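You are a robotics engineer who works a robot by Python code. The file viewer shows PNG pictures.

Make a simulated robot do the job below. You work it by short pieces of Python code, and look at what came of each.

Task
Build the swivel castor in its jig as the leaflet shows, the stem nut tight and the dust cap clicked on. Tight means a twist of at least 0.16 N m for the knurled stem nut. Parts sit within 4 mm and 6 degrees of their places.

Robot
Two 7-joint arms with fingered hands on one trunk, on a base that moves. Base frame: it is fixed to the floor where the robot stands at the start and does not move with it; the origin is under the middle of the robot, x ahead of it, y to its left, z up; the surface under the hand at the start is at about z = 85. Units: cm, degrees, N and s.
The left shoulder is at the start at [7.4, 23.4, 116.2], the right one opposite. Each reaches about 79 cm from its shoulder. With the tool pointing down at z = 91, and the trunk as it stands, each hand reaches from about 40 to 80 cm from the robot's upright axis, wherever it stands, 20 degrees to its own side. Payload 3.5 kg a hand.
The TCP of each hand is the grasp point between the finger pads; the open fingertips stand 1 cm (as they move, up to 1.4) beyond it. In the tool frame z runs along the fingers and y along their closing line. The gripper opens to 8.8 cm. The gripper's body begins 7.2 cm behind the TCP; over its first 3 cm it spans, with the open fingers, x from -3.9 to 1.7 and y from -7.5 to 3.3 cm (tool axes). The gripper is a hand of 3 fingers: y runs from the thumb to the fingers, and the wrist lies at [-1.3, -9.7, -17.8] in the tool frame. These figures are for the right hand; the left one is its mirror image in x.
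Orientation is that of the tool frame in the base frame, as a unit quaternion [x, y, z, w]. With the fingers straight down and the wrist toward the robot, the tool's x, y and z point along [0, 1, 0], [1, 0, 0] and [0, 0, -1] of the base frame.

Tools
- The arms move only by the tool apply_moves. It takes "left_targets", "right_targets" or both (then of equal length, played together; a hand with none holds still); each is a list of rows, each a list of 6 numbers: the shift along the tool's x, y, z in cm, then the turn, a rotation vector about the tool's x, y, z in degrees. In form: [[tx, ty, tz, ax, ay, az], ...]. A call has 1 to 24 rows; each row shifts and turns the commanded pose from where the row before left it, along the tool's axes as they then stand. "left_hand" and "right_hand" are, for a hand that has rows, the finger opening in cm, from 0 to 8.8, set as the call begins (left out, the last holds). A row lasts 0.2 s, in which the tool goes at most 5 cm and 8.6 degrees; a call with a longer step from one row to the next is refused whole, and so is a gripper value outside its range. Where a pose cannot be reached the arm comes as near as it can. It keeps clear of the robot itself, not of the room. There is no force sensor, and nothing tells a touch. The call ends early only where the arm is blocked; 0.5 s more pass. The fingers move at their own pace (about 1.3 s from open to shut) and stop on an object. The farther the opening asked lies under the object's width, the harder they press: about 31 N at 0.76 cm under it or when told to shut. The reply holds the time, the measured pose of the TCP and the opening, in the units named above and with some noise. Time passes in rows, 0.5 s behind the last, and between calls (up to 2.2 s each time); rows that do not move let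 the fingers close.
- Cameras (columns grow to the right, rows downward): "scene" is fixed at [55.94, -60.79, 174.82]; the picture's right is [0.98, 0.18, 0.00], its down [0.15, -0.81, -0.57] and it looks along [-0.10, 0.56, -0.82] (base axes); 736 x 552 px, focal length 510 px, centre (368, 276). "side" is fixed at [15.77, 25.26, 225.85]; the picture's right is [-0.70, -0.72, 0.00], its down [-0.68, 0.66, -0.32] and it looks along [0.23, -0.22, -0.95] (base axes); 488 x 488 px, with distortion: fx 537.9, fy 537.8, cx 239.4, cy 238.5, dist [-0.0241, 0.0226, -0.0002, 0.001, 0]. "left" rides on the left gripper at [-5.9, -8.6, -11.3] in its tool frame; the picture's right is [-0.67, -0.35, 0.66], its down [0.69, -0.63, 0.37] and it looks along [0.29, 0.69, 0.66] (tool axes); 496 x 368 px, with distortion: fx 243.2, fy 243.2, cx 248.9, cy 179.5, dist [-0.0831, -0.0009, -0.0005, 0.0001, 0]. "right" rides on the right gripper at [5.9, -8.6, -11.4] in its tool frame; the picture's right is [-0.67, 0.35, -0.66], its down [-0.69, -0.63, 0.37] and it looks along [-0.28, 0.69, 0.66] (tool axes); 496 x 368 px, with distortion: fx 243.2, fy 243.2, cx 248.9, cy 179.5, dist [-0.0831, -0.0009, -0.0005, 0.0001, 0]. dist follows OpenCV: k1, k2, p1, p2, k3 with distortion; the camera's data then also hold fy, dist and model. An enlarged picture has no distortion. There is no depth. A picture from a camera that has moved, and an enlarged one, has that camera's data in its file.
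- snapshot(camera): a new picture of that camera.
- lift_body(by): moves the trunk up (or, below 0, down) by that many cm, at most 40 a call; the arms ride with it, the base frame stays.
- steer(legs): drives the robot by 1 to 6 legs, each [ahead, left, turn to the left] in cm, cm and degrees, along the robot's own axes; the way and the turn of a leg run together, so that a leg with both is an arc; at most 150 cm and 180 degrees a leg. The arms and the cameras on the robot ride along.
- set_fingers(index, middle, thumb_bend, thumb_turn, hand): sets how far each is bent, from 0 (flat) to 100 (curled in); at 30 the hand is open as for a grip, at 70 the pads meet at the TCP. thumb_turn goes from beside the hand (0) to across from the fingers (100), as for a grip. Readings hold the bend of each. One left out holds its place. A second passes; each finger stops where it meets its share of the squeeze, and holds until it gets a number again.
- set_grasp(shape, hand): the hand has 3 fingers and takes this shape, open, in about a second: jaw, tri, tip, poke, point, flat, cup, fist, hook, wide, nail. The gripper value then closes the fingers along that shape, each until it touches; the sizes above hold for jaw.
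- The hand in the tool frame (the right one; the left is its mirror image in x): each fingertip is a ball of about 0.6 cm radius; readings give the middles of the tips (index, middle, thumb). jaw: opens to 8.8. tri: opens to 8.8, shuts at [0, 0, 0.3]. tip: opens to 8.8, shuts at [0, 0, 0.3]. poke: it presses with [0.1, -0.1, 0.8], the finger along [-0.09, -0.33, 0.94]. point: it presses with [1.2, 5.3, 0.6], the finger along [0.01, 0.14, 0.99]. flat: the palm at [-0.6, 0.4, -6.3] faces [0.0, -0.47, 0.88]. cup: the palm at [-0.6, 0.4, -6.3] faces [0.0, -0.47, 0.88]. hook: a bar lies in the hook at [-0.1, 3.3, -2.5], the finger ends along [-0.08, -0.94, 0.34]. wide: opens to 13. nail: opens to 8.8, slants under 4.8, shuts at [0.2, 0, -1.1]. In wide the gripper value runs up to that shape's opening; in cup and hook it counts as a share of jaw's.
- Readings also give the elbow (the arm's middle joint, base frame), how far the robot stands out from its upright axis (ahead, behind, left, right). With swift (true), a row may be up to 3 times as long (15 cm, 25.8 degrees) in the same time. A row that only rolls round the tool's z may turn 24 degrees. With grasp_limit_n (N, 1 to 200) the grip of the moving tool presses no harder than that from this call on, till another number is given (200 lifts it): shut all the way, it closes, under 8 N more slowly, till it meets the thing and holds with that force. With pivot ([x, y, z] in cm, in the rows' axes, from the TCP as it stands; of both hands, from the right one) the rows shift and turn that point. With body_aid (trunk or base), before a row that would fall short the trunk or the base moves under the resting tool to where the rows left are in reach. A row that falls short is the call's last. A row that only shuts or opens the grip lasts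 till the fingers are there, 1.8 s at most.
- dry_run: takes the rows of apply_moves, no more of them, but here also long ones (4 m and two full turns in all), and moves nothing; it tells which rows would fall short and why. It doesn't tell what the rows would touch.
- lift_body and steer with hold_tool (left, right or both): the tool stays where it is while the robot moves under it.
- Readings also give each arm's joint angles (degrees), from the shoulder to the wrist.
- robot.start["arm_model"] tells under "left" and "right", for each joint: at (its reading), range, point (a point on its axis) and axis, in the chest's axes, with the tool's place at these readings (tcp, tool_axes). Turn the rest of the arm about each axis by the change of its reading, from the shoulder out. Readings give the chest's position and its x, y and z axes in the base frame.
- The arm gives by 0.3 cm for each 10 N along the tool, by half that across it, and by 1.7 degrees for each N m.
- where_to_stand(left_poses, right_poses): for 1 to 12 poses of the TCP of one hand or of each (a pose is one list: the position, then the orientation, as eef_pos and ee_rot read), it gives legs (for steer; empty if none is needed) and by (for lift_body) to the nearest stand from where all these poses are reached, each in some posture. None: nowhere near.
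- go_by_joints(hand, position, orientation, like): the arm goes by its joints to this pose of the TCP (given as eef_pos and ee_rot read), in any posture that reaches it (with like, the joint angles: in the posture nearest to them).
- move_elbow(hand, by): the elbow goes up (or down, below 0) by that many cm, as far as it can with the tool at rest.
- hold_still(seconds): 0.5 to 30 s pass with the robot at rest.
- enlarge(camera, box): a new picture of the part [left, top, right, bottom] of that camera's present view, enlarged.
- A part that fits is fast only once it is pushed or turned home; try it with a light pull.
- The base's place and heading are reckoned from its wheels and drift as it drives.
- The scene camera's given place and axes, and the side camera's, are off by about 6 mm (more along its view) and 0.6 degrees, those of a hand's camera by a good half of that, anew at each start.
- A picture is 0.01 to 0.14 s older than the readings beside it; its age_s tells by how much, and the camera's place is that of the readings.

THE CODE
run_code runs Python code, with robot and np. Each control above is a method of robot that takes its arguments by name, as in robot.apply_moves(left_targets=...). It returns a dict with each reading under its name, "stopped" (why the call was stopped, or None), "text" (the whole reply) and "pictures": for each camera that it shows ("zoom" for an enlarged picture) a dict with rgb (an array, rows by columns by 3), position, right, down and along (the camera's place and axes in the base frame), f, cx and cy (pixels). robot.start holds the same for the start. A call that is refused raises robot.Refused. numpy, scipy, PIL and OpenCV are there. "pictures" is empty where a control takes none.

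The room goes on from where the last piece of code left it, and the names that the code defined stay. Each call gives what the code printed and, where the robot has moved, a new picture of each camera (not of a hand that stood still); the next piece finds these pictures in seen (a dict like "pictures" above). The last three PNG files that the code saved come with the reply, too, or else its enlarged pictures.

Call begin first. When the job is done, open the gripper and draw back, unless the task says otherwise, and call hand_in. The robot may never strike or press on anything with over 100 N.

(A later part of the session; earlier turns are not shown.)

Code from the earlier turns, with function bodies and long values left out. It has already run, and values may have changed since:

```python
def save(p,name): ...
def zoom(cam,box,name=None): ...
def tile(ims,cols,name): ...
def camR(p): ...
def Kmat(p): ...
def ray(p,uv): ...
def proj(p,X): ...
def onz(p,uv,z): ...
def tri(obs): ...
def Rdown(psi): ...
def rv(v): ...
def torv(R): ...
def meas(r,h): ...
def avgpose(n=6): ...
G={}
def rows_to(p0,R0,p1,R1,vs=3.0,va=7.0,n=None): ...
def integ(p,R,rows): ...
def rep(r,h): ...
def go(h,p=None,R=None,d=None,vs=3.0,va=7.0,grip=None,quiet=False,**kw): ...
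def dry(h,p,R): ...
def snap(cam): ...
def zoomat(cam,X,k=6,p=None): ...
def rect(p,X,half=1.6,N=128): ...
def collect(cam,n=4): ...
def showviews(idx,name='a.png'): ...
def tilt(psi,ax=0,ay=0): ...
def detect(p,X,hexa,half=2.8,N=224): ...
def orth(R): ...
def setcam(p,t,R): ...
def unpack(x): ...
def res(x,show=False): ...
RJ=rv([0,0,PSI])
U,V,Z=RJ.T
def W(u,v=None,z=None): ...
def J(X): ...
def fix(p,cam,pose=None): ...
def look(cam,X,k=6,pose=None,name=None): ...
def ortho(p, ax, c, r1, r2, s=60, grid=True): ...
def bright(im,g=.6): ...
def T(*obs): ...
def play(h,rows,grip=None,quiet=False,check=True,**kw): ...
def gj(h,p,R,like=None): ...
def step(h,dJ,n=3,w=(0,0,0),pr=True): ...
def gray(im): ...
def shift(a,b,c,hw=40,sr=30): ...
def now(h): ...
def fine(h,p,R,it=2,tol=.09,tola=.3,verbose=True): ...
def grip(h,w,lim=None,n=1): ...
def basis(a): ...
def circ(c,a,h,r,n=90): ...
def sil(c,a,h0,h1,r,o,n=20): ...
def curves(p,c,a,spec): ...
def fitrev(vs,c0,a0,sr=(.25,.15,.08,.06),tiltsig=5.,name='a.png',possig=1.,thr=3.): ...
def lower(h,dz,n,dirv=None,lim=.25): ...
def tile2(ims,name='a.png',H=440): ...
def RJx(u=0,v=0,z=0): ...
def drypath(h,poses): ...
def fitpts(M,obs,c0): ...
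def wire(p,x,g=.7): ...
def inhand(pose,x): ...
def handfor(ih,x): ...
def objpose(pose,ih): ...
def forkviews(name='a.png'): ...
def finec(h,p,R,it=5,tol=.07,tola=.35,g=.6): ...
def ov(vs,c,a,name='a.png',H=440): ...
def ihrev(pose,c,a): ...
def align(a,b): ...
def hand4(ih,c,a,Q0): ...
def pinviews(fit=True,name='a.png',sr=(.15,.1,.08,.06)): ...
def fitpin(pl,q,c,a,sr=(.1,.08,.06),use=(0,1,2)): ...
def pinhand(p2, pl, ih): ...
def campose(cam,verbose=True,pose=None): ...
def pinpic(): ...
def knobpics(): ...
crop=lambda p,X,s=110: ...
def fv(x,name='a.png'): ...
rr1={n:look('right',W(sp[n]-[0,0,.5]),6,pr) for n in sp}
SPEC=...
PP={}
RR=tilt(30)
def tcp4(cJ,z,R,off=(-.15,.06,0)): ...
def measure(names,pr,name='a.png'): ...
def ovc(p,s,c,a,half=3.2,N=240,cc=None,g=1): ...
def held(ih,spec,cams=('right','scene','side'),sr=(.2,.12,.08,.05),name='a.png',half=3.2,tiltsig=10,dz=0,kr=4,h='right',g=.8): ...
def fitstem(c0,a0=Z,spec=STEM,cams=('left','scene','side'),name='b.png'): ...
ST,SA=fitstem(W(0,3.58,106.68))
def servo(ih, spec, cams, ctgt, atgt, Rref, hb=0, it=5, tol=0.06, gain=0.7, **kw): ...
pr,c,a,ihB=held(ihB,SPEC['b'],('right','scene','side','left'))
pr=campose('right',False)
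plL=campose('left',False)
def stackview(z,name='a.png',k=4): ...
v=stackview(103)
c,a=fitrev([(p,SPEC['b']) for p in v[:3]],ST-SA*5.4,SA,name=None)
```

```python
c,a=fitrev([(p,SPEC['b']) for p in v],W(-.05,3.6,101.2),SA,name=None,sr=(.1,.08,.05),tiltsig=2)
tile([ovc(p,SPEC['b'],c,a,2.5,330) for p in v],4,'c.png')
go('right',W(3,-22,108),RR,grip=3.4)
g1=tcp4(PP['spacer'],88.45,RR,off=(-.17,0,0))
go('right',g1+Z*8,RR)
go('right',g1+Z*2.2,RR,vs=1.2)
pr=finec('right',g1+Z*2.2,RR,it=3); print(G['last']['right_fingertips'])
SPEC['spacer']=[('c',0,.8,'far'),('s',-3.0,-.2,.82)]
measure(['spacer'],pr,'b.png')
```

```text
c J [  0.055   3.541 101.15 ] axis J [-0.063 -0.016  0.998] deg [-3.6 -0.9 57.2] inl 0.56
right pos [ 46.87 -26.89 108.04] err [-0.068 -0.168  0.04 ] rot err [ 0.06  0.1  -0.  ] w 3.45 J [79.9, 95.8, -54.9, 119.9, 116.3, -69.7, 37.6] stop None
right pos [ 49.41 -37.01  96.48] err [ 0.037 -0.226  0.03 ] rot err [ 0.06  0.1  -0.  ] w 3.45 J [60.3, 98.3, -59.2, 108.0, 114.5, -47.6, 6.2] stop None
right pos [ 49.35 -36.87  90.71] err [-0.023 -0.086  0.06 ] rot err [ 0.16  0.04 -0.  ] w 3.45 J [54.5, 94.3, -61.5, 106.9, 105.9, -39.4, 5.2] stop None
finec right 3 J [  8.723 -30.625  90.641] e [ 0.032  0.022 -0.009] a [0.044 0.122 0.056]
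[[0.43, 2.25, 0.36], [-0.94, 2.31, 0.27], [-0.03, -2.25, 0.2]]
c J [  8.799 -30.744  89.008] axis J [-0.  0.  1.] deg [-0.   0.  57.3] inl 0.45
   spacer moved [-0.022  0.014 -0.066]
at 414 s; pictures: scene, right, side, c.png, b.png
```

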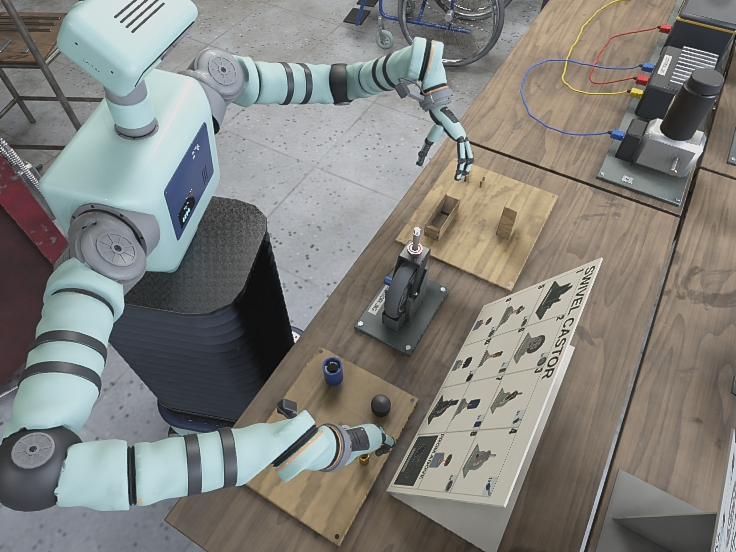

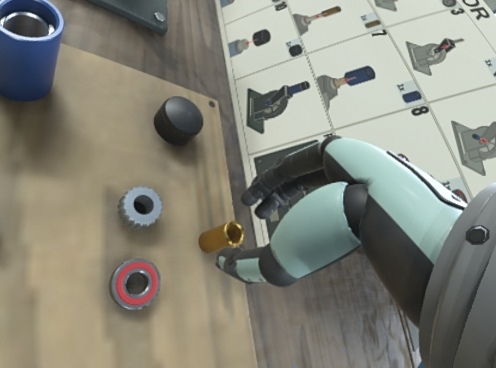

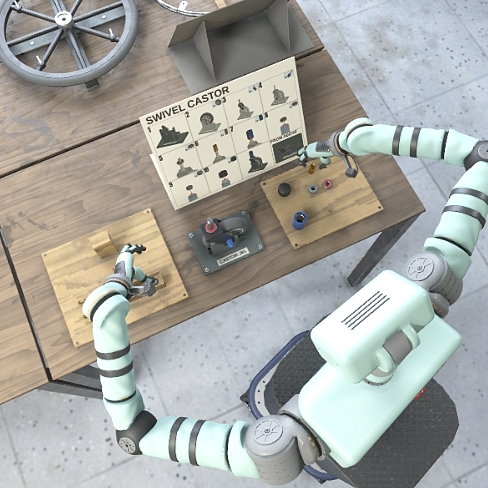

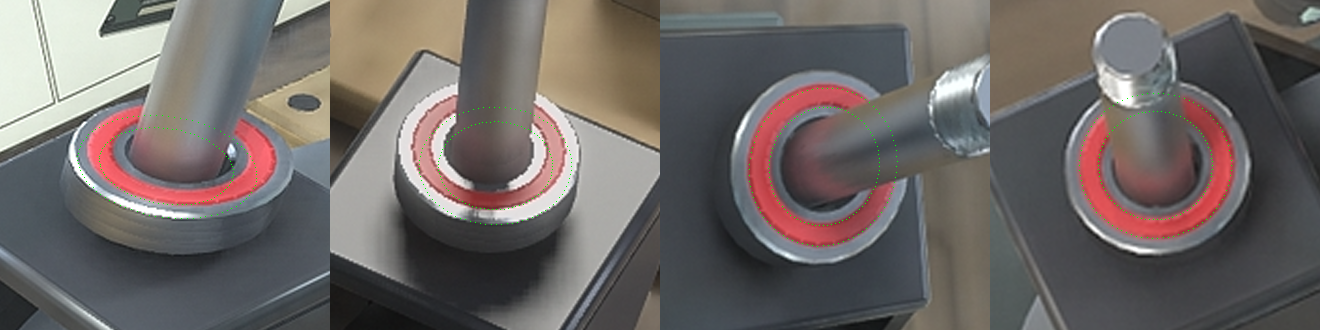

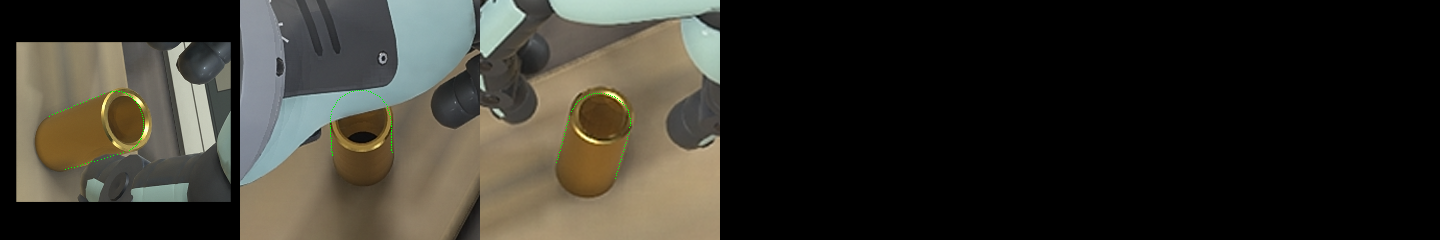

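```python
go('right',g1,RR,vs=.7)
finec('right',g1,RR,it=2)
grip('right',0,6)
go('right',d=Z*3,vs=.8)
SS={'right':[('c',0,.82,'far'),('s',-3.1,-.3,.82),('c',-3.25,.82,'near')]};SS['side']=SS['scene']=SS['left']=SS['right']
ihS=(np.array([-.17,-.05,-.78]),np.array([0,0,-1.]))
pr,c,a,ihS=held(ihS,SS,('right','scene','side'),dz=-1.6,sr=(.15,.1,.08,.05)); print(G['last']['right_fingertips'])
```

```text
right pos [ 49.36 -36.68  88.52] err [-0.013  0.104  0.07 ] rot err [ 0.06  0.1  -0.  ] w 3.45 J [52.8, 92.1, -62.3, 105.9, 102.4, -37.1, 5.6] stop None
finec right 2 J [  8.686 -30.618  88.352] e [-0.005  0.03  -0.098] a [ 0.127  0.207 -0.014]
grip 0.85 [[0.52, 0.7, 0.41], [-0.92, 1.12, 0.34], [0.01, -1.34, 0.25]] [69.0, 65.0, 64.0, 100.0] J [  8.662 -30.547  88.42 ] None
right pos [ 49.44 -36.87  91.39] err [ 0.067 -0.086 -0.06 ] rot err [ 0.21  0.14 -0.  ] w 0.79 J [54.9, 94.5, -60.6, 107.1, 106.7, -40.9, 5.9] stop None
c J [  8.946 -30.868  92.09 ] axis J [-0.026  0.04   0.999] deg [-1.5  2.3 57.2] inl 0.67
   in hand [-0.366 -0.006 -0.709] [  2.9   0.7 -57.2] t 421.2
[[0.55, 0.6, 0.27], [-1.05, 1.13, 0.31], [-0.01, -1.33, 0.18]]
at 421 s; pictures: scene, right, side, a.png
```

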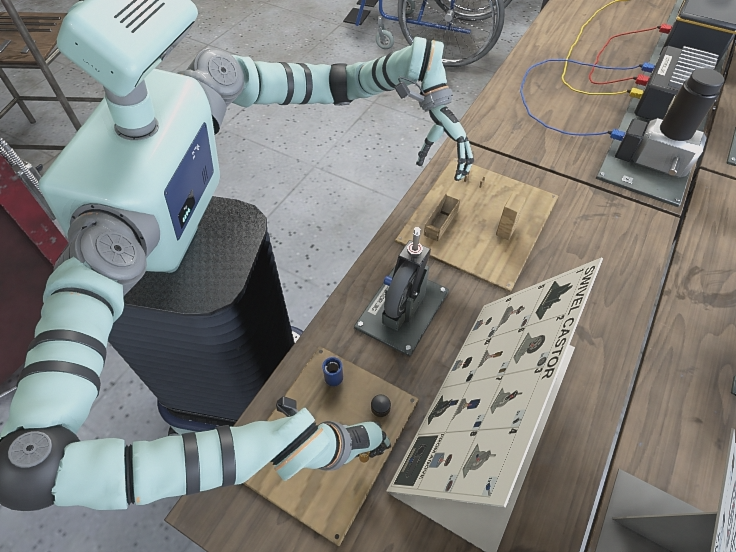

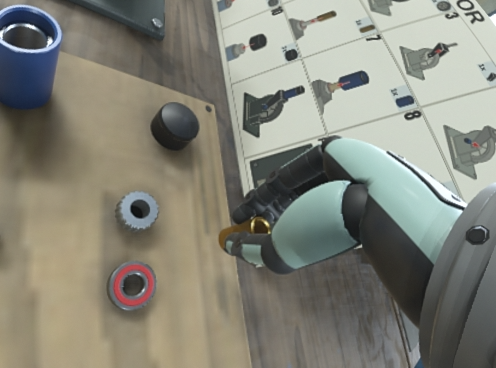

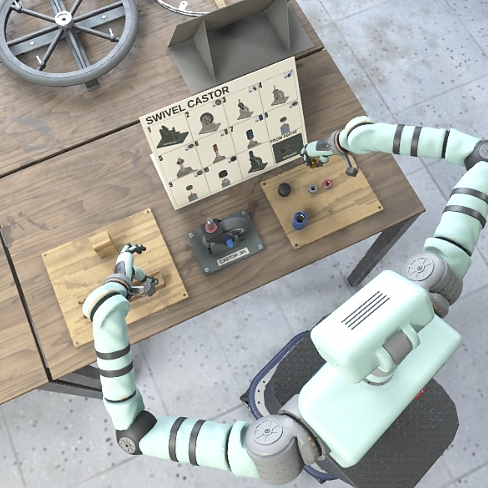

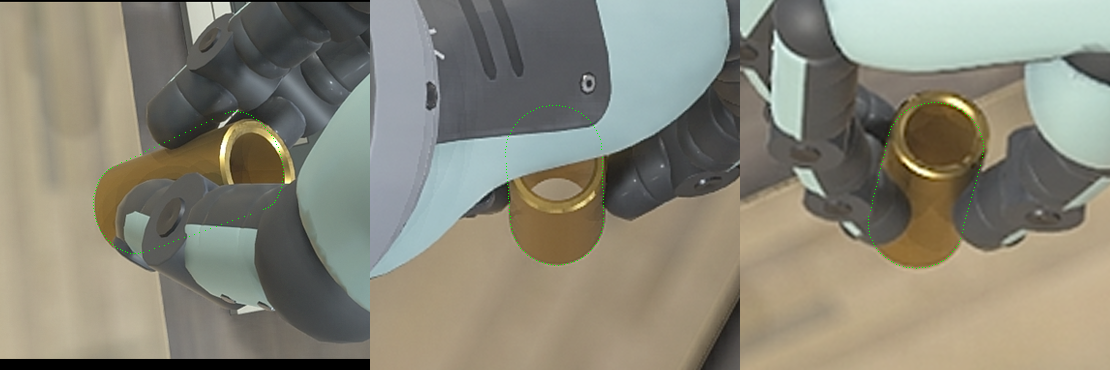

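```python
def unov(p,cc,xy,half=3.2,N=370):
    uv=proj(p,cc)[0]; k=half*p['f']/((cc-p['position'])@p['along']); h=N/2
    return uv+(np.array(xy,float)-h)*k/h
cc=c-1.6*a; vs_=G['vs']
top=T((vs_[0][0],unov(vs_[0][0],cc,(257,160))),(vs_[2][0],unov(vs_[2][0],cc,(943-740,134))))
bot=c-3.25*a; print(J(bot))
a0=(W(top)-bot); print(np.linalg.norm(a0)); a0/=np.linalg.norm(a0)
SS=[('c',-.05,.82,'far'),('s',-3.2,-.3,.82),('c',-3.35,.82,'near'),('c',-.05,.64)]
c,a=fitrev([(p,SS) for p,_ in vs_],W(top),a0,sr=(.08,.06,.05),name=None); ihS=ihrev(pr,c,a); print(ihS)
tile([ovc(p,SS,c,a,3.2,370,c-1.6*a,.8) for p,_ in vs_],3,'b.png')
go('right',d=Z*1,vs=.5,quiet=True);go('right',d=-Z*1,vs=.5,quiet=True);robot.hold_still(seconds=4)
pr,c,a,ihS=held(ihS,SS,('right','scene','side'),dz=-1.6,sr=(.1,.08,.05)); print(G['last']['right_fingertips'])
```

```text
[  8.944 -30.961  92.392] [0.038 0.038]
[  9.032 -30.997  88.844]
3.549266982990153
c J [  9.06  -30.997  92.196] axis J [ 0.011 -0.002  1.   ] deg [ 0.6 -0.1 57.3] inl 0.66
(array([-0.536, -0.031, -0.816]), array([-0.005,  0.006, -1.   ]))
c J [  9.091 -31.066  92.21 ] axis J [0.005 0.014 1.   ] deg [ 0.3  0.8 57.3] inl 0.65
   in hand [-0.525 -0.039 -0.818] [  0.6   0.8 -57.3] t 427.3
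[[0.54, 0.66, 0.44], [-0.85, 1.06, 0.33], [0.1, -1.38, 0.27]]
at 427 s; pictures: scene, side, b.png, a.png
```

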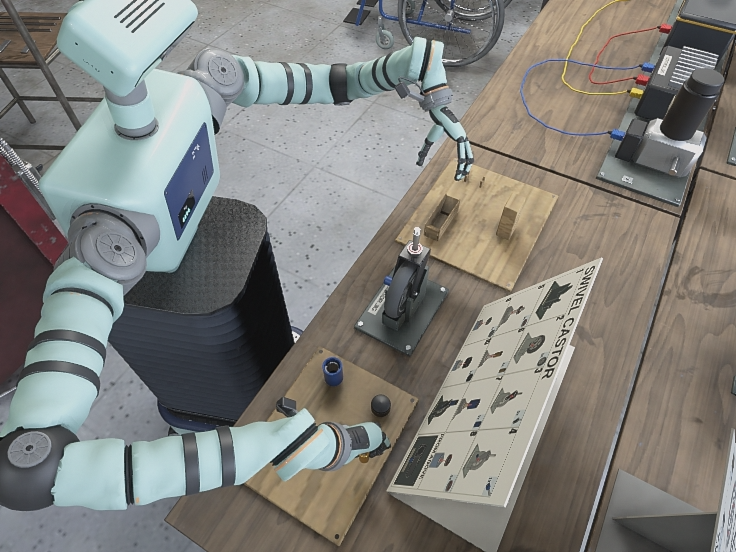

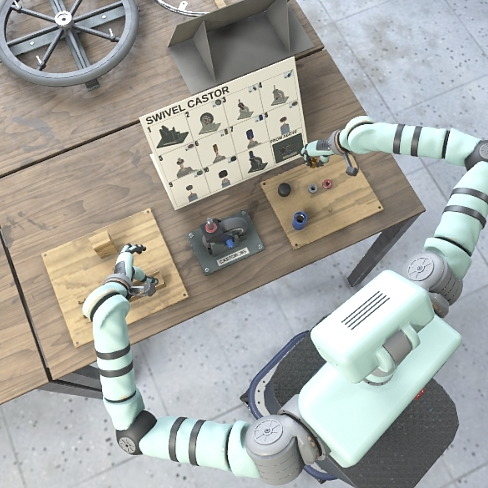

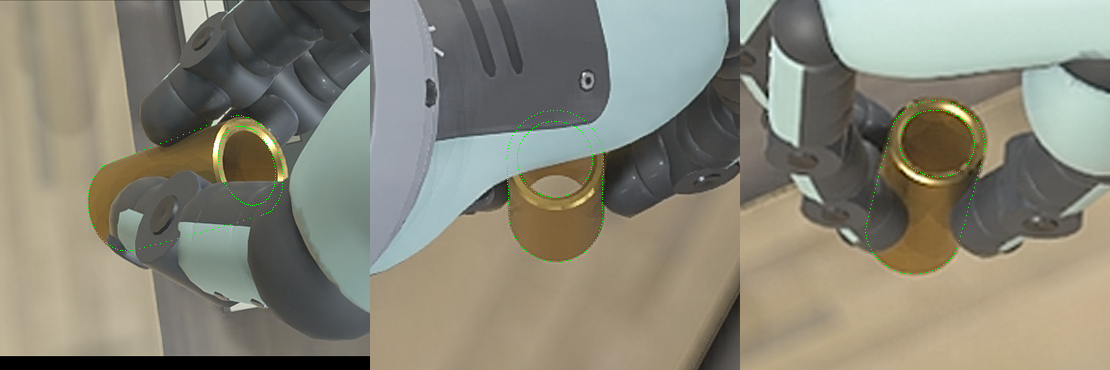

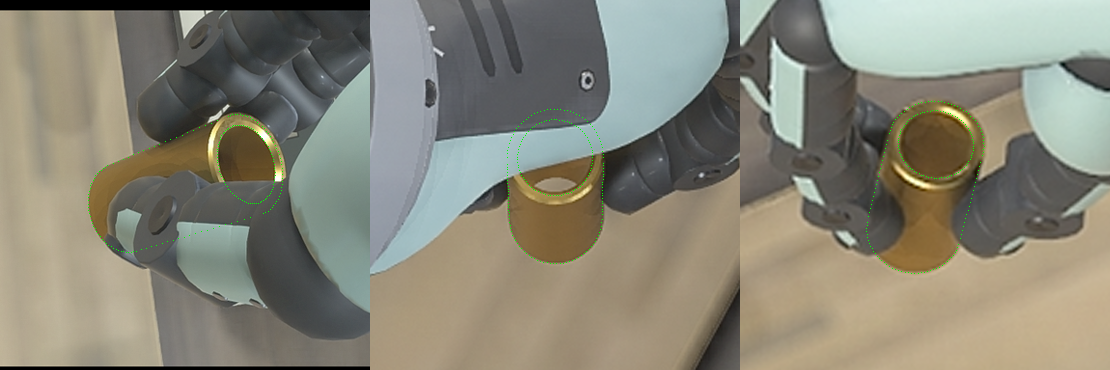

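```python
ST,SA=fitstem(ST,SA,spec=[('s',-5.0,-1.6,.6),('c',0,.48)])
go('right',d=Z*6,vs=1.5)
go('right',W(4,-22,111),RR,vs=1.8)
go('right',*hand4(ihS,ST+Z*5.5,SA,RR),vs=1.8)
pr,c,a,ihS=held(ihS,SS,('right','scene','left','side'),dz=-1.6,sr=(.2,.1,.08,.05))
```

```text
c J [ -0.054   3.627 106.686] axis J [ 0.008 -0.004  1.   ] deg [ 0.4 -0.2 57.3] inl 0.82
right pos [ 49.64 -36.81  97.46] err [ 0.267 -0.026  0.01 ] rot err [ 0.21  0.14 -0.  ] w 0.8 J [59.6, 98.3, -56.8, 108.0, 115.2, -49.6, 7.3] stop None
right pos [ 47.91 -27.21 110.99] err [ 0.031 -0.15  -0.01 ] rot err [ 0.02  0.26 -0.  ] w 0.8 J [81.7, 93.2, -52.5, 115.0, 120.4, -75.6, 37.4] stop None
right pos [ 52.54  -0.8  111.39] err [0.047 0.278 0.012] rot err [-0.08  0.2   0.01] w 0.88 J [102.7, 48.2, -64.7, 99.9, 103.1, -86.8, 73.4] stop None
c J [ -0.013   3.728 112.199] axis J [ 0.03  -0.034  0.999] deg [ 1.7 -2.  57.2] inl 0.68
   in hand [-0.605 -0.066 -0.863] [ -1.4   0.1 -57.3] t 436.6
at 437 s; pictures: scene, right, side, b.png, a.png
```

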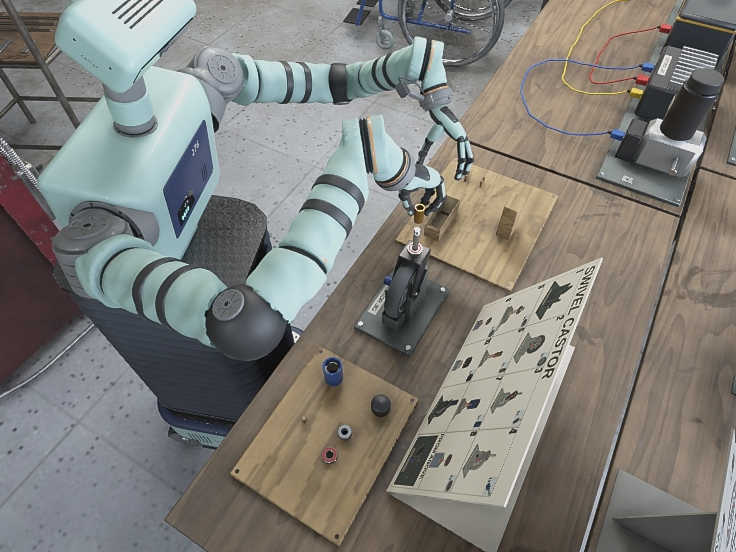

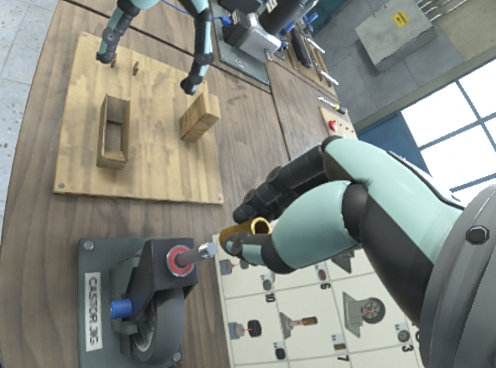

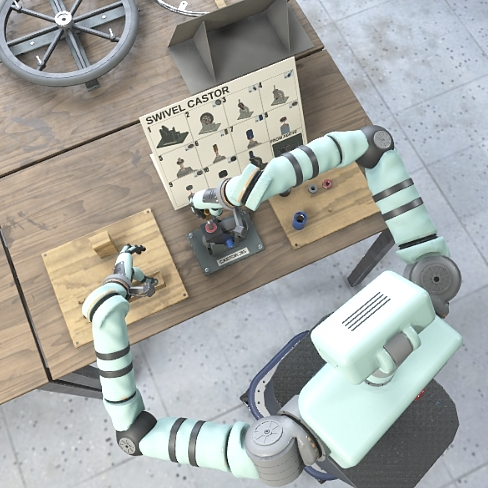

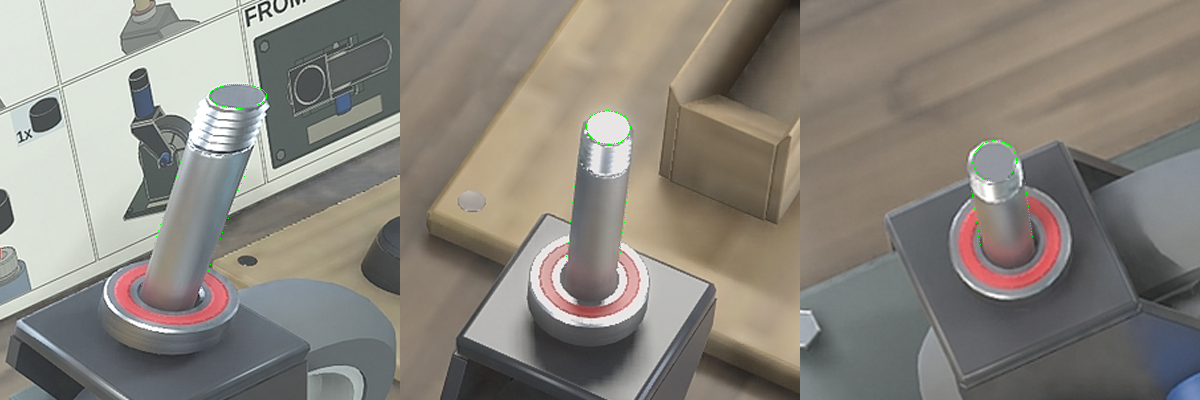

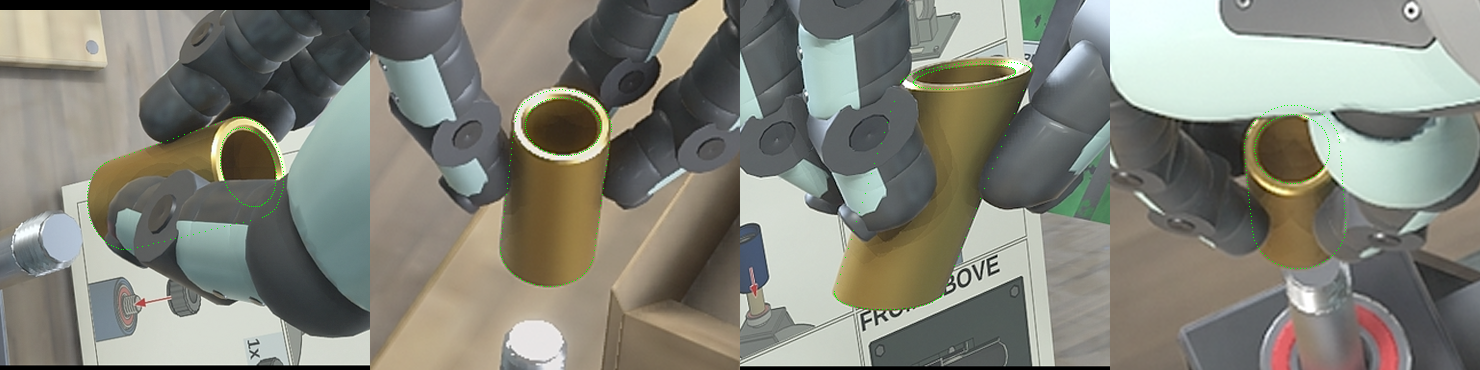

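```python
SA=RJ@np.array([.003,.004,1.]);SA/=np.linalg.norm(SA)
pr,c,a,ihS=servo(ihS,SS,('right','scene','left'),ST+SA*3.7,SA,RR,hb=3.4,dz=-1.6,sr=(.15,.1,.08,.05))
r=lower('right',.3,4,dirv=-SA,lim=.25)
pr,c,a,ihS=held(ihS,SS,('right','scene','left'),dz=-1.6,sr=(.15,.1,.08,.05),name='b.png')
```

```text
c J [ -0.024   3.69  112.237] axis J [ 0.028 -0.043  0.999] deg [ 1.6 -2.5 57.2] inl 0.64
   in hand [-0.618 -0.086 -0.902] [ -1.6  -0.3 -57.3] t 437.6
   mouth err [-0.065  0.21   1.856] ang 3.07
c J [ -0.09    3.653 110.363] axis J [0.006 0.005 1.   ] deg [ 0.3  0.3 57.3] inl 0.69
   in hand [-0.621 -0.1   -0.883] [ -1.7  -0.2 -57.3] t 439.6
   mouth err [-0.056  0.006 -0.023] ang 0.19
0.30 lag 0.06 J [ -0.363   3.952 109.19 ] rot [0. 0. 0.] w 0.88
0.60 lag 0.07 J [ -0.491   3.864 108.9  ] rot [0. 0. 0.] w 0.88
0.90 lag -0.03 J [ -0.501   3.892 108.5  ] rot [ 0.09 -0.13  0.  ] w 0.88
1.20 lag 0.04 J [ -0.385   3.923 108.27 ] rot [ 0.09 -0.13  0.  ] w 0.88
c J [ -0.066   3.449 109.124] axis J [ 0.016 -0.042  0.999] deg [ 0.9 -2.4 57.2] inl 0.69
   in hand [-0.684 -0.101 -0.858] [ -3.9  -1.8 -57.1] t 443.2
at 443 s; pictures: scene, right, side, a.png, b.png
```

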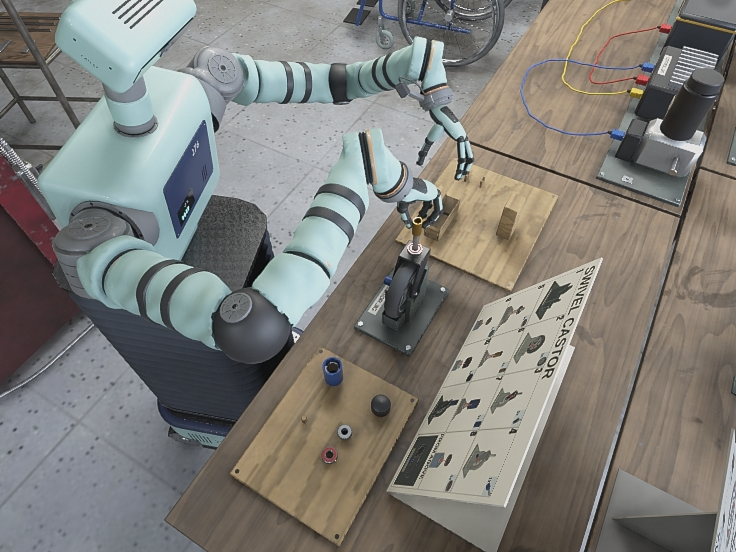

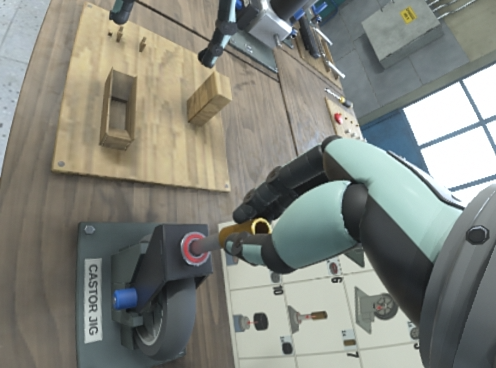

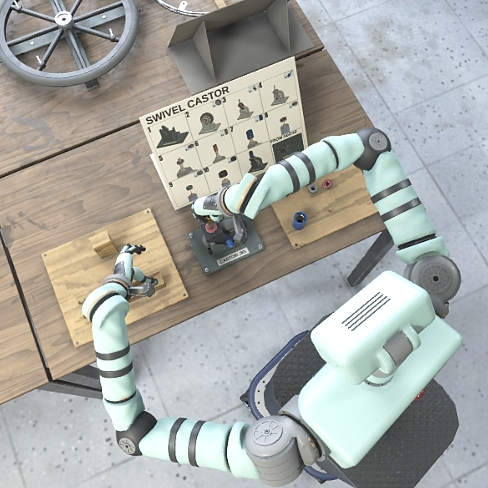

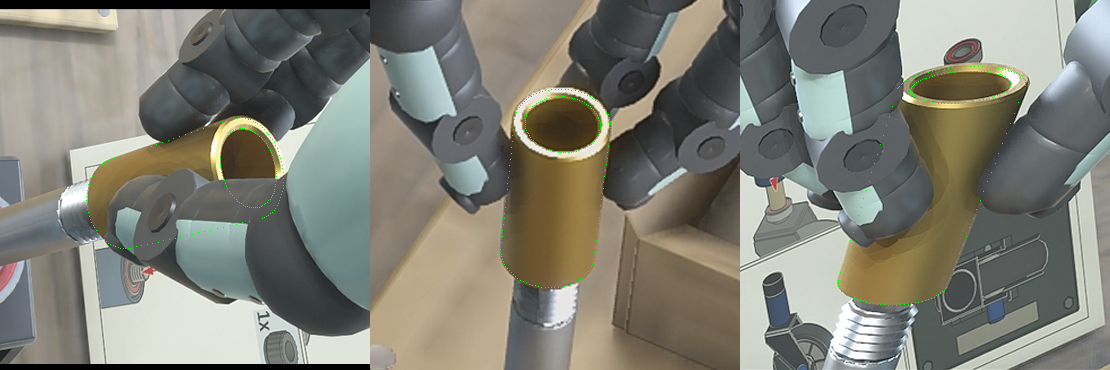

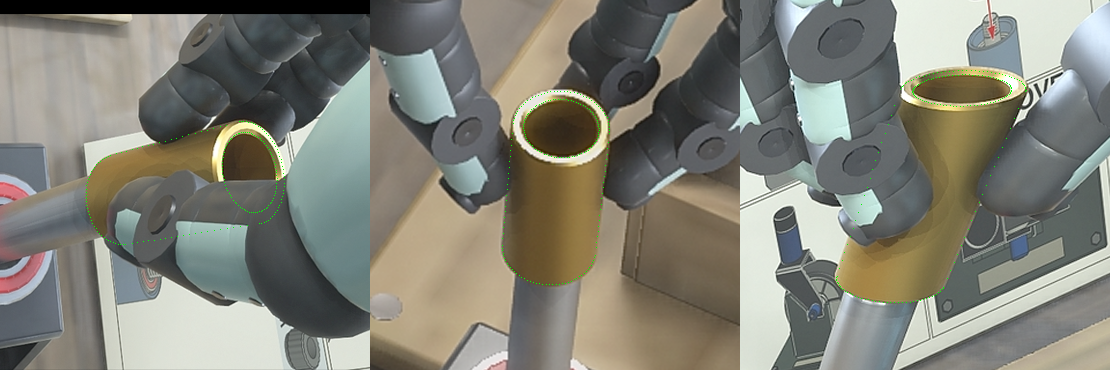

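```python
go('right',d=V*.13-SA*.3,quiet=True)
r=lower('right',.5,8,dirv=-SA,lim=.3)
pr,c,a,ihS=held(ihS,SS,('right','scene','left'),dz=-1.6,sr=(.15,.1,.08,.05),name='b.png')
```

```text
0.50 lag -0.02 J [ -0.493   4.107 107.32 ] rot [0. 0. 0.] w 0.88
1.00 lag 0.03 J [ -0.561   4.03  106.87 ] rot [ 0.09 -0.13  0.  ] w 0.89
1.50 lag -0.05 J [ -0.52    4.034 106.29 ] rot [0. 0. 0.] w 0.89
2.00 lag 0.06 J [ -0.437   4.01  105.9  ] rot [0. 0. 0.] w 0.89
2.50 lag 0.01 J [ -0.384   3.891 105.35 ] rot [0. 0. 0.] w 0.89
3.00 lag 0.08 J [ -0.49    3.981 104.92 ] rot [0. 0. 0.] w 0.88
3.50 lag 0.06 J [ -0.453   3.994 104.4  ] rot [0. 0. 0.] w 0.88
4.00 lag 0.12 J [ -0.33    4.006 103.96 ] rot [0. 0. 0.] w 0.89
c J [ -0.037   3.613 104.806] axis J [0.014 0.011 1.   ] deg [ 0.8  0.6 57.3] inl 0.59
   in hand [-0.59  -0.066 -0.795] [ -1.9   0.3 -57.3] t 449.5
at 449 s; pictures: scene, right, side, b.png
```

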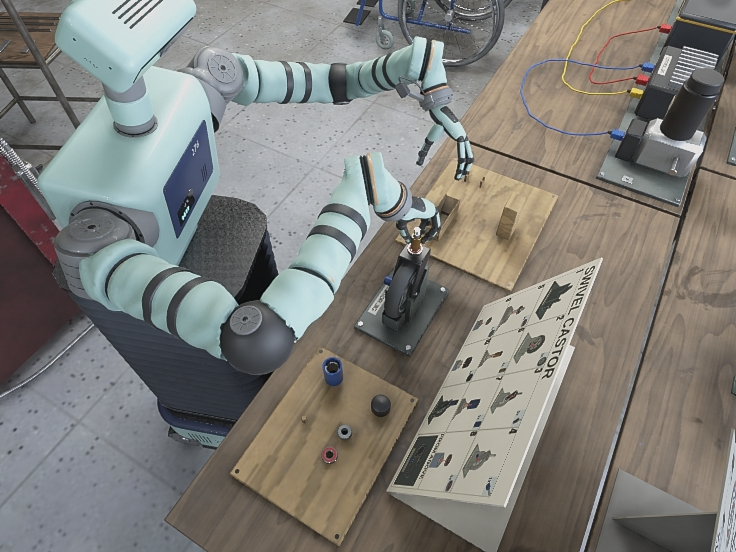

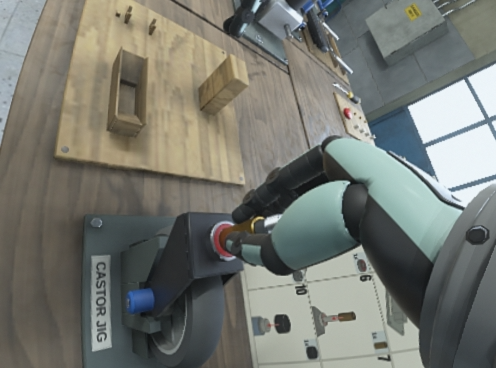

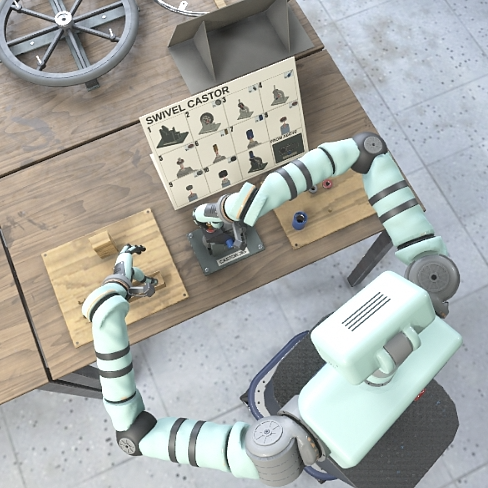

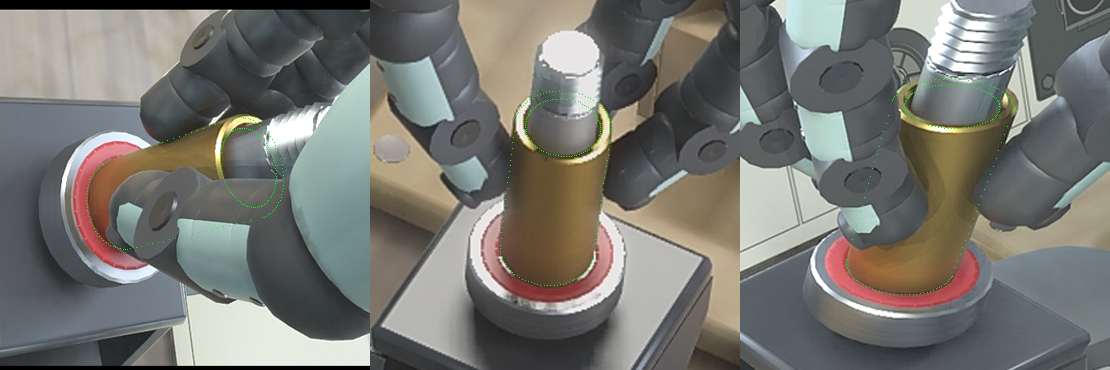

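```python
go('right',d=-SA*.15,quiet=True)
grip('right',3.6)
go('right',d=SA*8,vs=1.5)
v=stackview(103.5,'c.png')
gH=tcp4(PP['housing'],90.0,RR,off=(-.17,0,0))
ok=drypath('right',[(W(0,-14,108),RR),(gH+Z*8,RR),(gH,RR),(gH+Z*12,RR),(W(0,-10,114),RR),(W(0,3.6,114),RR)])
if ok:
    go('right',W(0,-14,108),RR,grip=5.6)
    go('right',gH+Z*8,RR)
    go('right',gH+Z*2.8,RR,vs=1.2)
    pr=finec('right',gH+Z*2.8,RR,it=2)
    SPEC['housing']=[('c',-.08,1.78,'far'),('s',-4.6,-.3,1.78),('c',0,1.52)]
    c0=W(PP['housing']); vs_=[(look('right',c0-Z*2,3,pr),SPEC['housing']),(look('scene',c0,6),SPEC['housing']),(look('side',c0,6),SPEC['housing']),(rr1['housing'],SPEC['housing'])]
    c,a=fitrev(vs_,c0,Z,sr=(.2,.12,.08,.05),tiltsig=.02,name=None); PP['housing']=J(c)
    tile([ovc(p,s,c,a,4.2,370,c-2*a) for p,s in vs_],4,'a.png')
```

```text
grip 3.43 [[0.42, 2.38, 0.37], [-0.94, 2.38, 0.28], [0.03, -2.45, 0.3]] [53.0, 54.0, 54.0, 100.0] J [ -0.372   3.948 103.79 ] None
right pos [ 52.41  -0.85 111.68] err [-0.15   0.03  -0.136] rot err [-0.15  0.05 -0.01] w 3.43 J [105.2, 47.4, -66.2, 98.9, 104.9, -89.5, 73.7] stop None
every row is in reach
right pos [ 46.68 -18.33 107.97] err [-0.137 -0.151 -0.03 ] rot err [-0.06 -0.1  -0.  ] w 5.61 J [86.7, 82.1, -57.8, 123.7, 107.0, -77.0, 58.8] stop None
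right pos [ 41.1  -22.72  98.05] err [ 0.173 -0.097  0.05 ] rot err [-0.06 -0.1  -0.  ] w 5.61 J [66.9, 94.7, -59.2, 138.2, 86.1, -58.1, 56.9] stop None
right pos [ 41.01 -22.82  92.74] err [ 0.083 -0.197 -0.06 ] rot err [-0.06 -0.1  -0.  ] w 5.61 J [59.1, 90.5, -61.7, 137.4, 72.1, -54.8, 60.4] stop None
finec right 0 J [ -3.978 -20.222  92.748] e [ 0.065 -0.05  -0.052] a [-0.017 -0.064  0.024]
c J [ -3.912 -20.294  90.955] axis J [-0.004  0.01   1.   ] deg [-0.2  0.6 57.3] inl 0.74
at 461 s; pictures: scene, right, side, c.png, a.png
```

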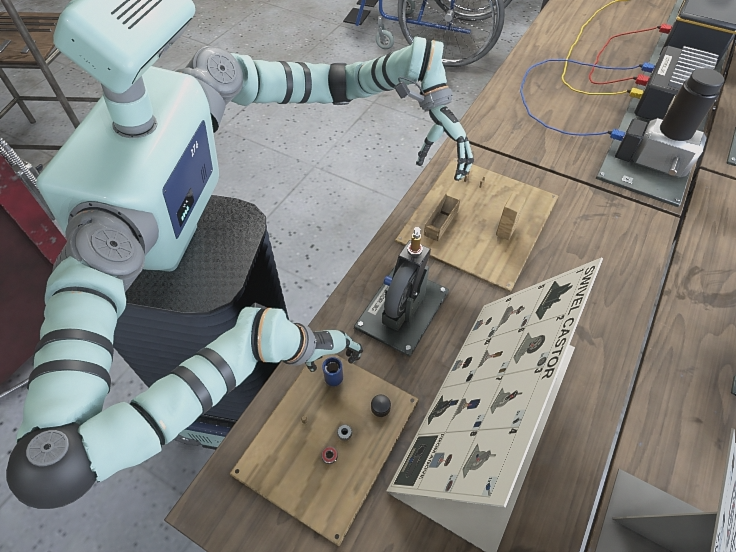

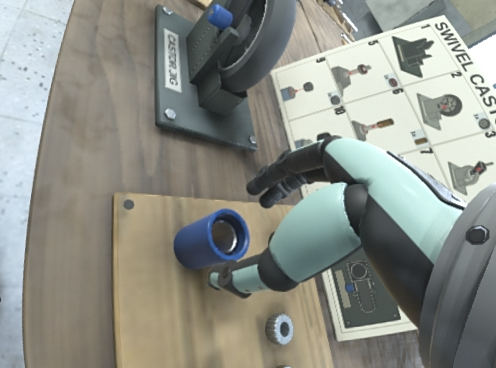

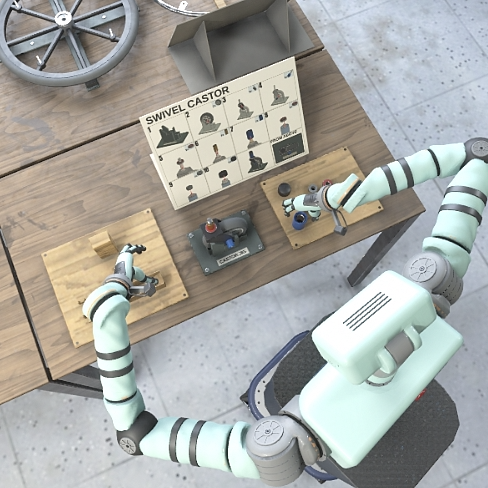

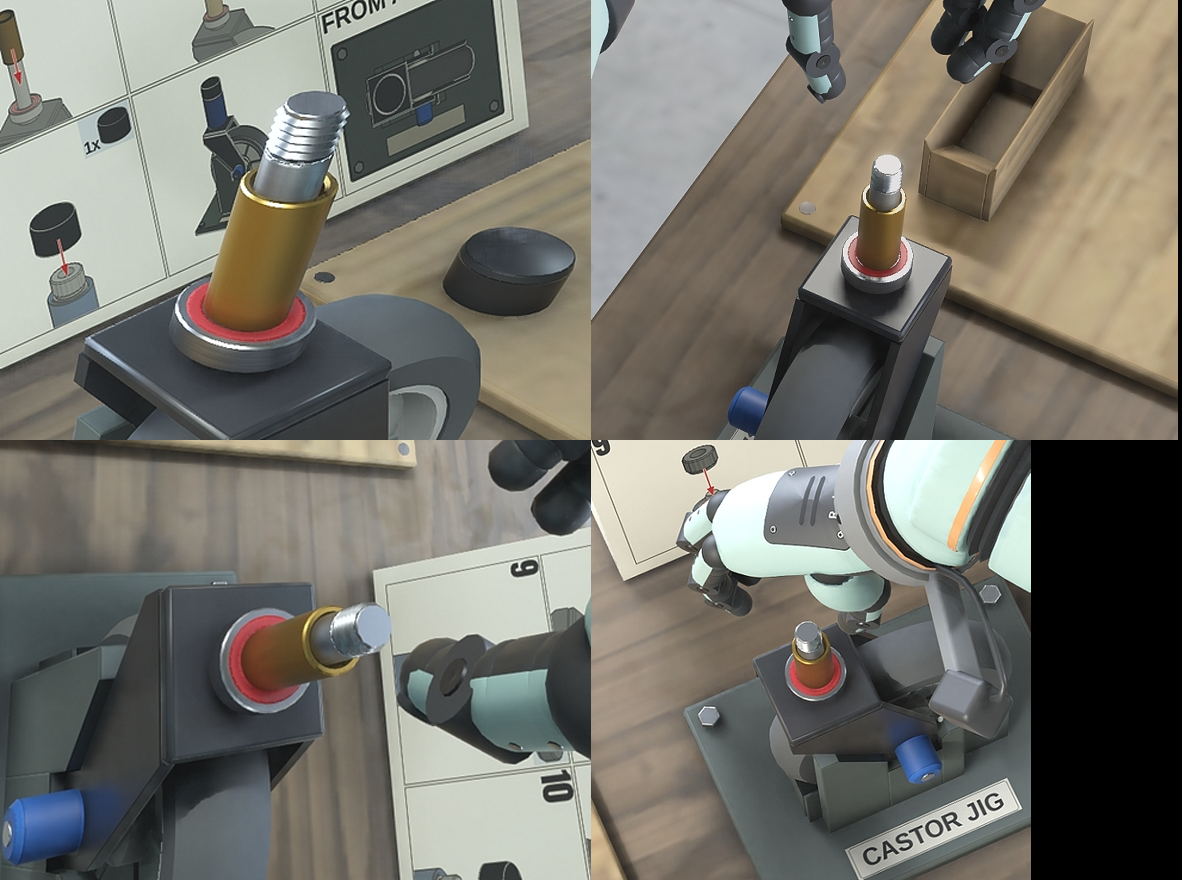

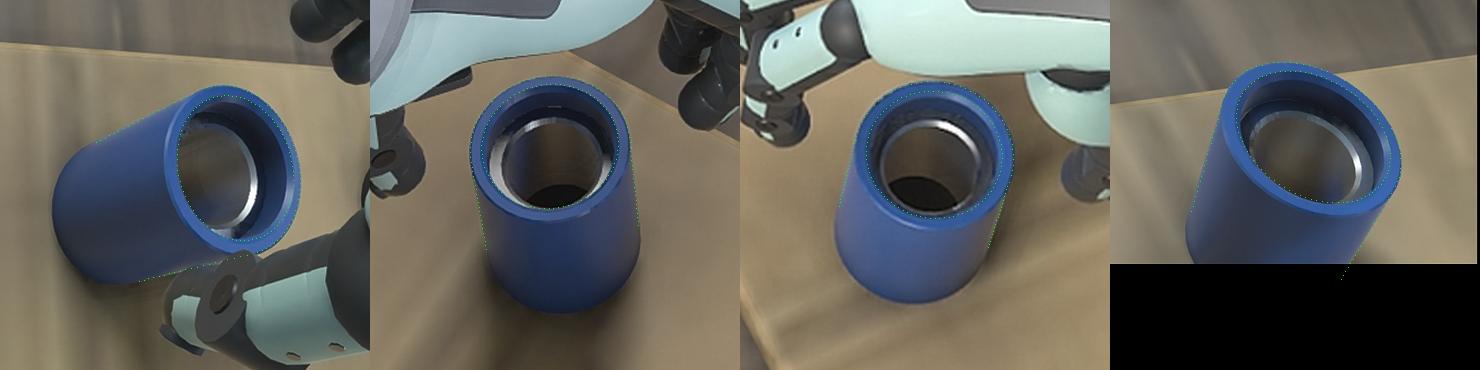

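```python
gH=tcp4(PP['housing'],90.0,RR,off=(-.17,0,0))
go('right',gH,RR,vs=.7); finec('right',gH,RR,it=2)
grip('right',0,10)
go('right',d=Z*3,vs=.8)
SH=SPEC['housing']+[('c',-4.93,1.78,'near')]
ihH=(np.array([-.17,-.05,-.95]),np.array([0,0,-1.]))
pr,c,a,ihH=held(ihH,SH,('right','scene','side'),dz=-2.4,half=4.2,kr=3,sr=(.3,.2,.1,.08,.05)); print(G['last']['right_fingertips'])
```

```text
right pos [ 40.85 -22.86  89.88] err [-0.074 -0.226 -0.12 ] rot err [ 0.1  -0.06 -0.  ] w 5.61 J [55.0, 88.3, -62.8, 136.0, 65.5, -53.1, 61.5] stop None
finec right 1 J [ -4.01  -20.206  89.96 ] e [ 0.032 -0.022 -0.04 ] a [-0.    -0.108  0.002]
grip 2.83 [[0.64, 1.91, 0.42], [-0.81, 1.95, 0.5], [0.02, -2.34, 0.24]] [58.0, 58.0, 55.0, 100.0] J [ -3.951 -20.242  89.92 ] None
right pos [ 40.96 -22.73  93.11] err [ 0.036 -0.096  0.11 ] rot err [-0.06 -0.1  -0.  ] w 2.82 J [59.2, 91.0, -61.1, 137.7, 73.0, -55.1, 60.3] stop None
c J [ -3.949 -20.395  94.002] axis J [0.024 0.001 1.   ] deg [ 1.4  0.1 57.3] inl 0.63
   in hand [-0.15  -0.033 -0.916] [ -1.    1.  -57.3] t 467.4
[[0.64, 1.91, 0.42], [-0.89, 1.98, 0.42], [0.02, -2.34, 0.24]]
at 467 s; pictures: scene, right, side, a.png
```

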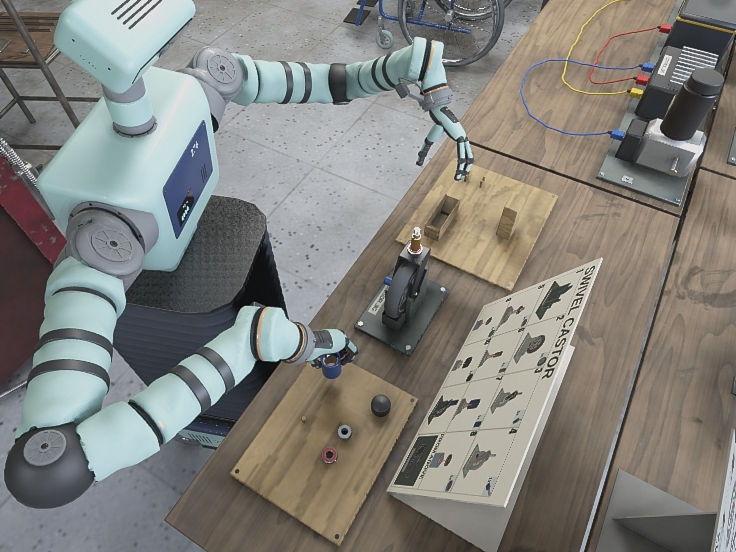

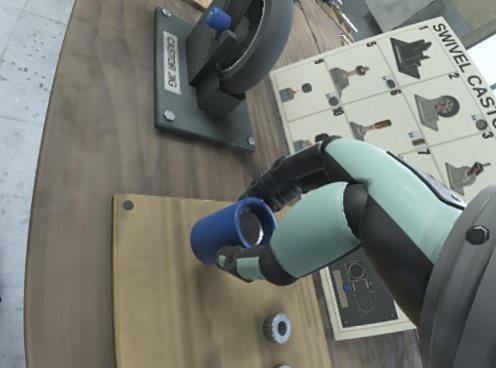

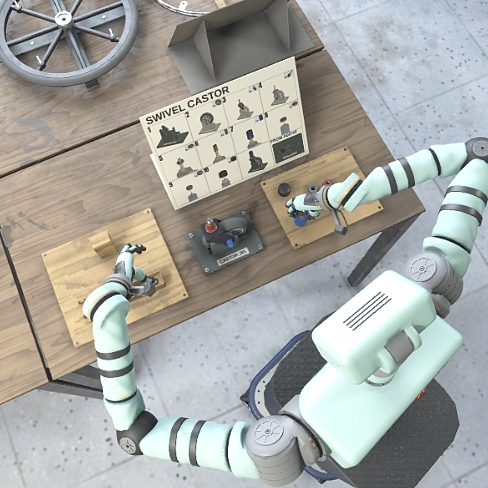

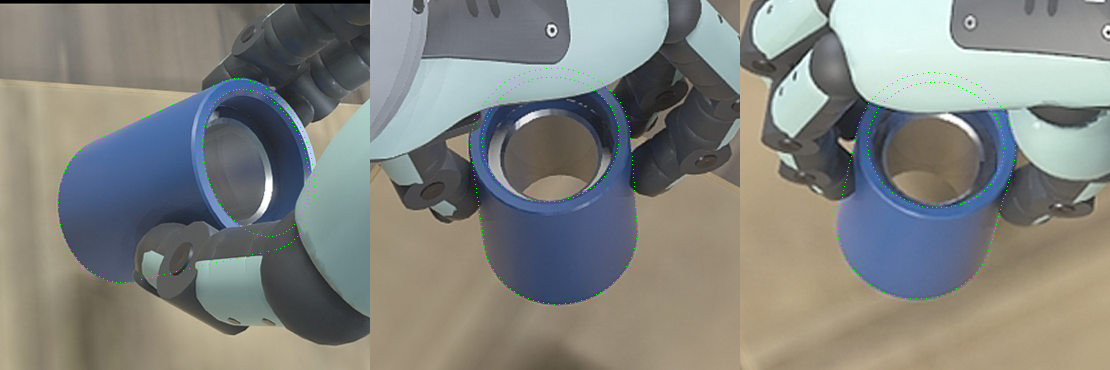

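```python
go('right',d=Z*8,vs=1.5)
go('right',W(-1,-12,113.5),RR,vs=1.8)
go('right',*hand4(ihH,ST+Z*7,SA,RR),vs=1.8)
kwH=dict(dz=-2.4,half=4.2,kr=3,sr=(.25,.15,.08,.05))
pr,c,a,ihH=servo(ihH,SH,('right','scene','left'),ST+SA*5.6,SA,RR,hb=5,tol=.1,it=3,**kwH)
```

```text
right pos [ 41.05 -22.77 101.08] err [ 0.126 -0.136  0.08 ] rot err [-0.06 -0.1  -0.  ] w 2.82 J [70.1, 96.4, -55.9, 137.9, 94.6, -61.4, 55.0] stop None
right pos [ 46.55 -16.   113.49] err [-0.002 -0.041 -0.01 ] rot err [-0.1   0.06 -0.  ] w 2.8 J [94.5, 78.0, -56.4, 119.8, 115.0, -85.6, 63.2] stop None
right pos [ 52.55  -1.4  112.68] err [-0.142  0.031 -0.088] rot err [-0.08  0.14 -0.01] w 2.8 J [103.9, 48.2, -64.8, 99.3, 104.0, -88.9, 73.1] stop None
c J [ -0.162   3.49  113.786] axis J [ 0.004 -0.002  1.   ] deg [ 0.2 -0.1 57.3] inl 0.78
   in hand [-0.19  -0.104 -0.965] [ -1.2   0.7 -57.3] t 474.9
   mouth err [-0.132 -0.129  1.5  ] ang 0.35
c J [ -0.002   3.729 112.223] axis J [0.004 0.005 1.   ] deg [ 0.2  0.3 57.3] inl 0.71
   in hand [-0.23  -0.101 -0.973] [ -1.5   0.8 -57.3] t 476.8
   mouth err [ 0.031  0.074 -0.063] ang 0.09
at 477 s; pictures: scene, right, side, a.png
```

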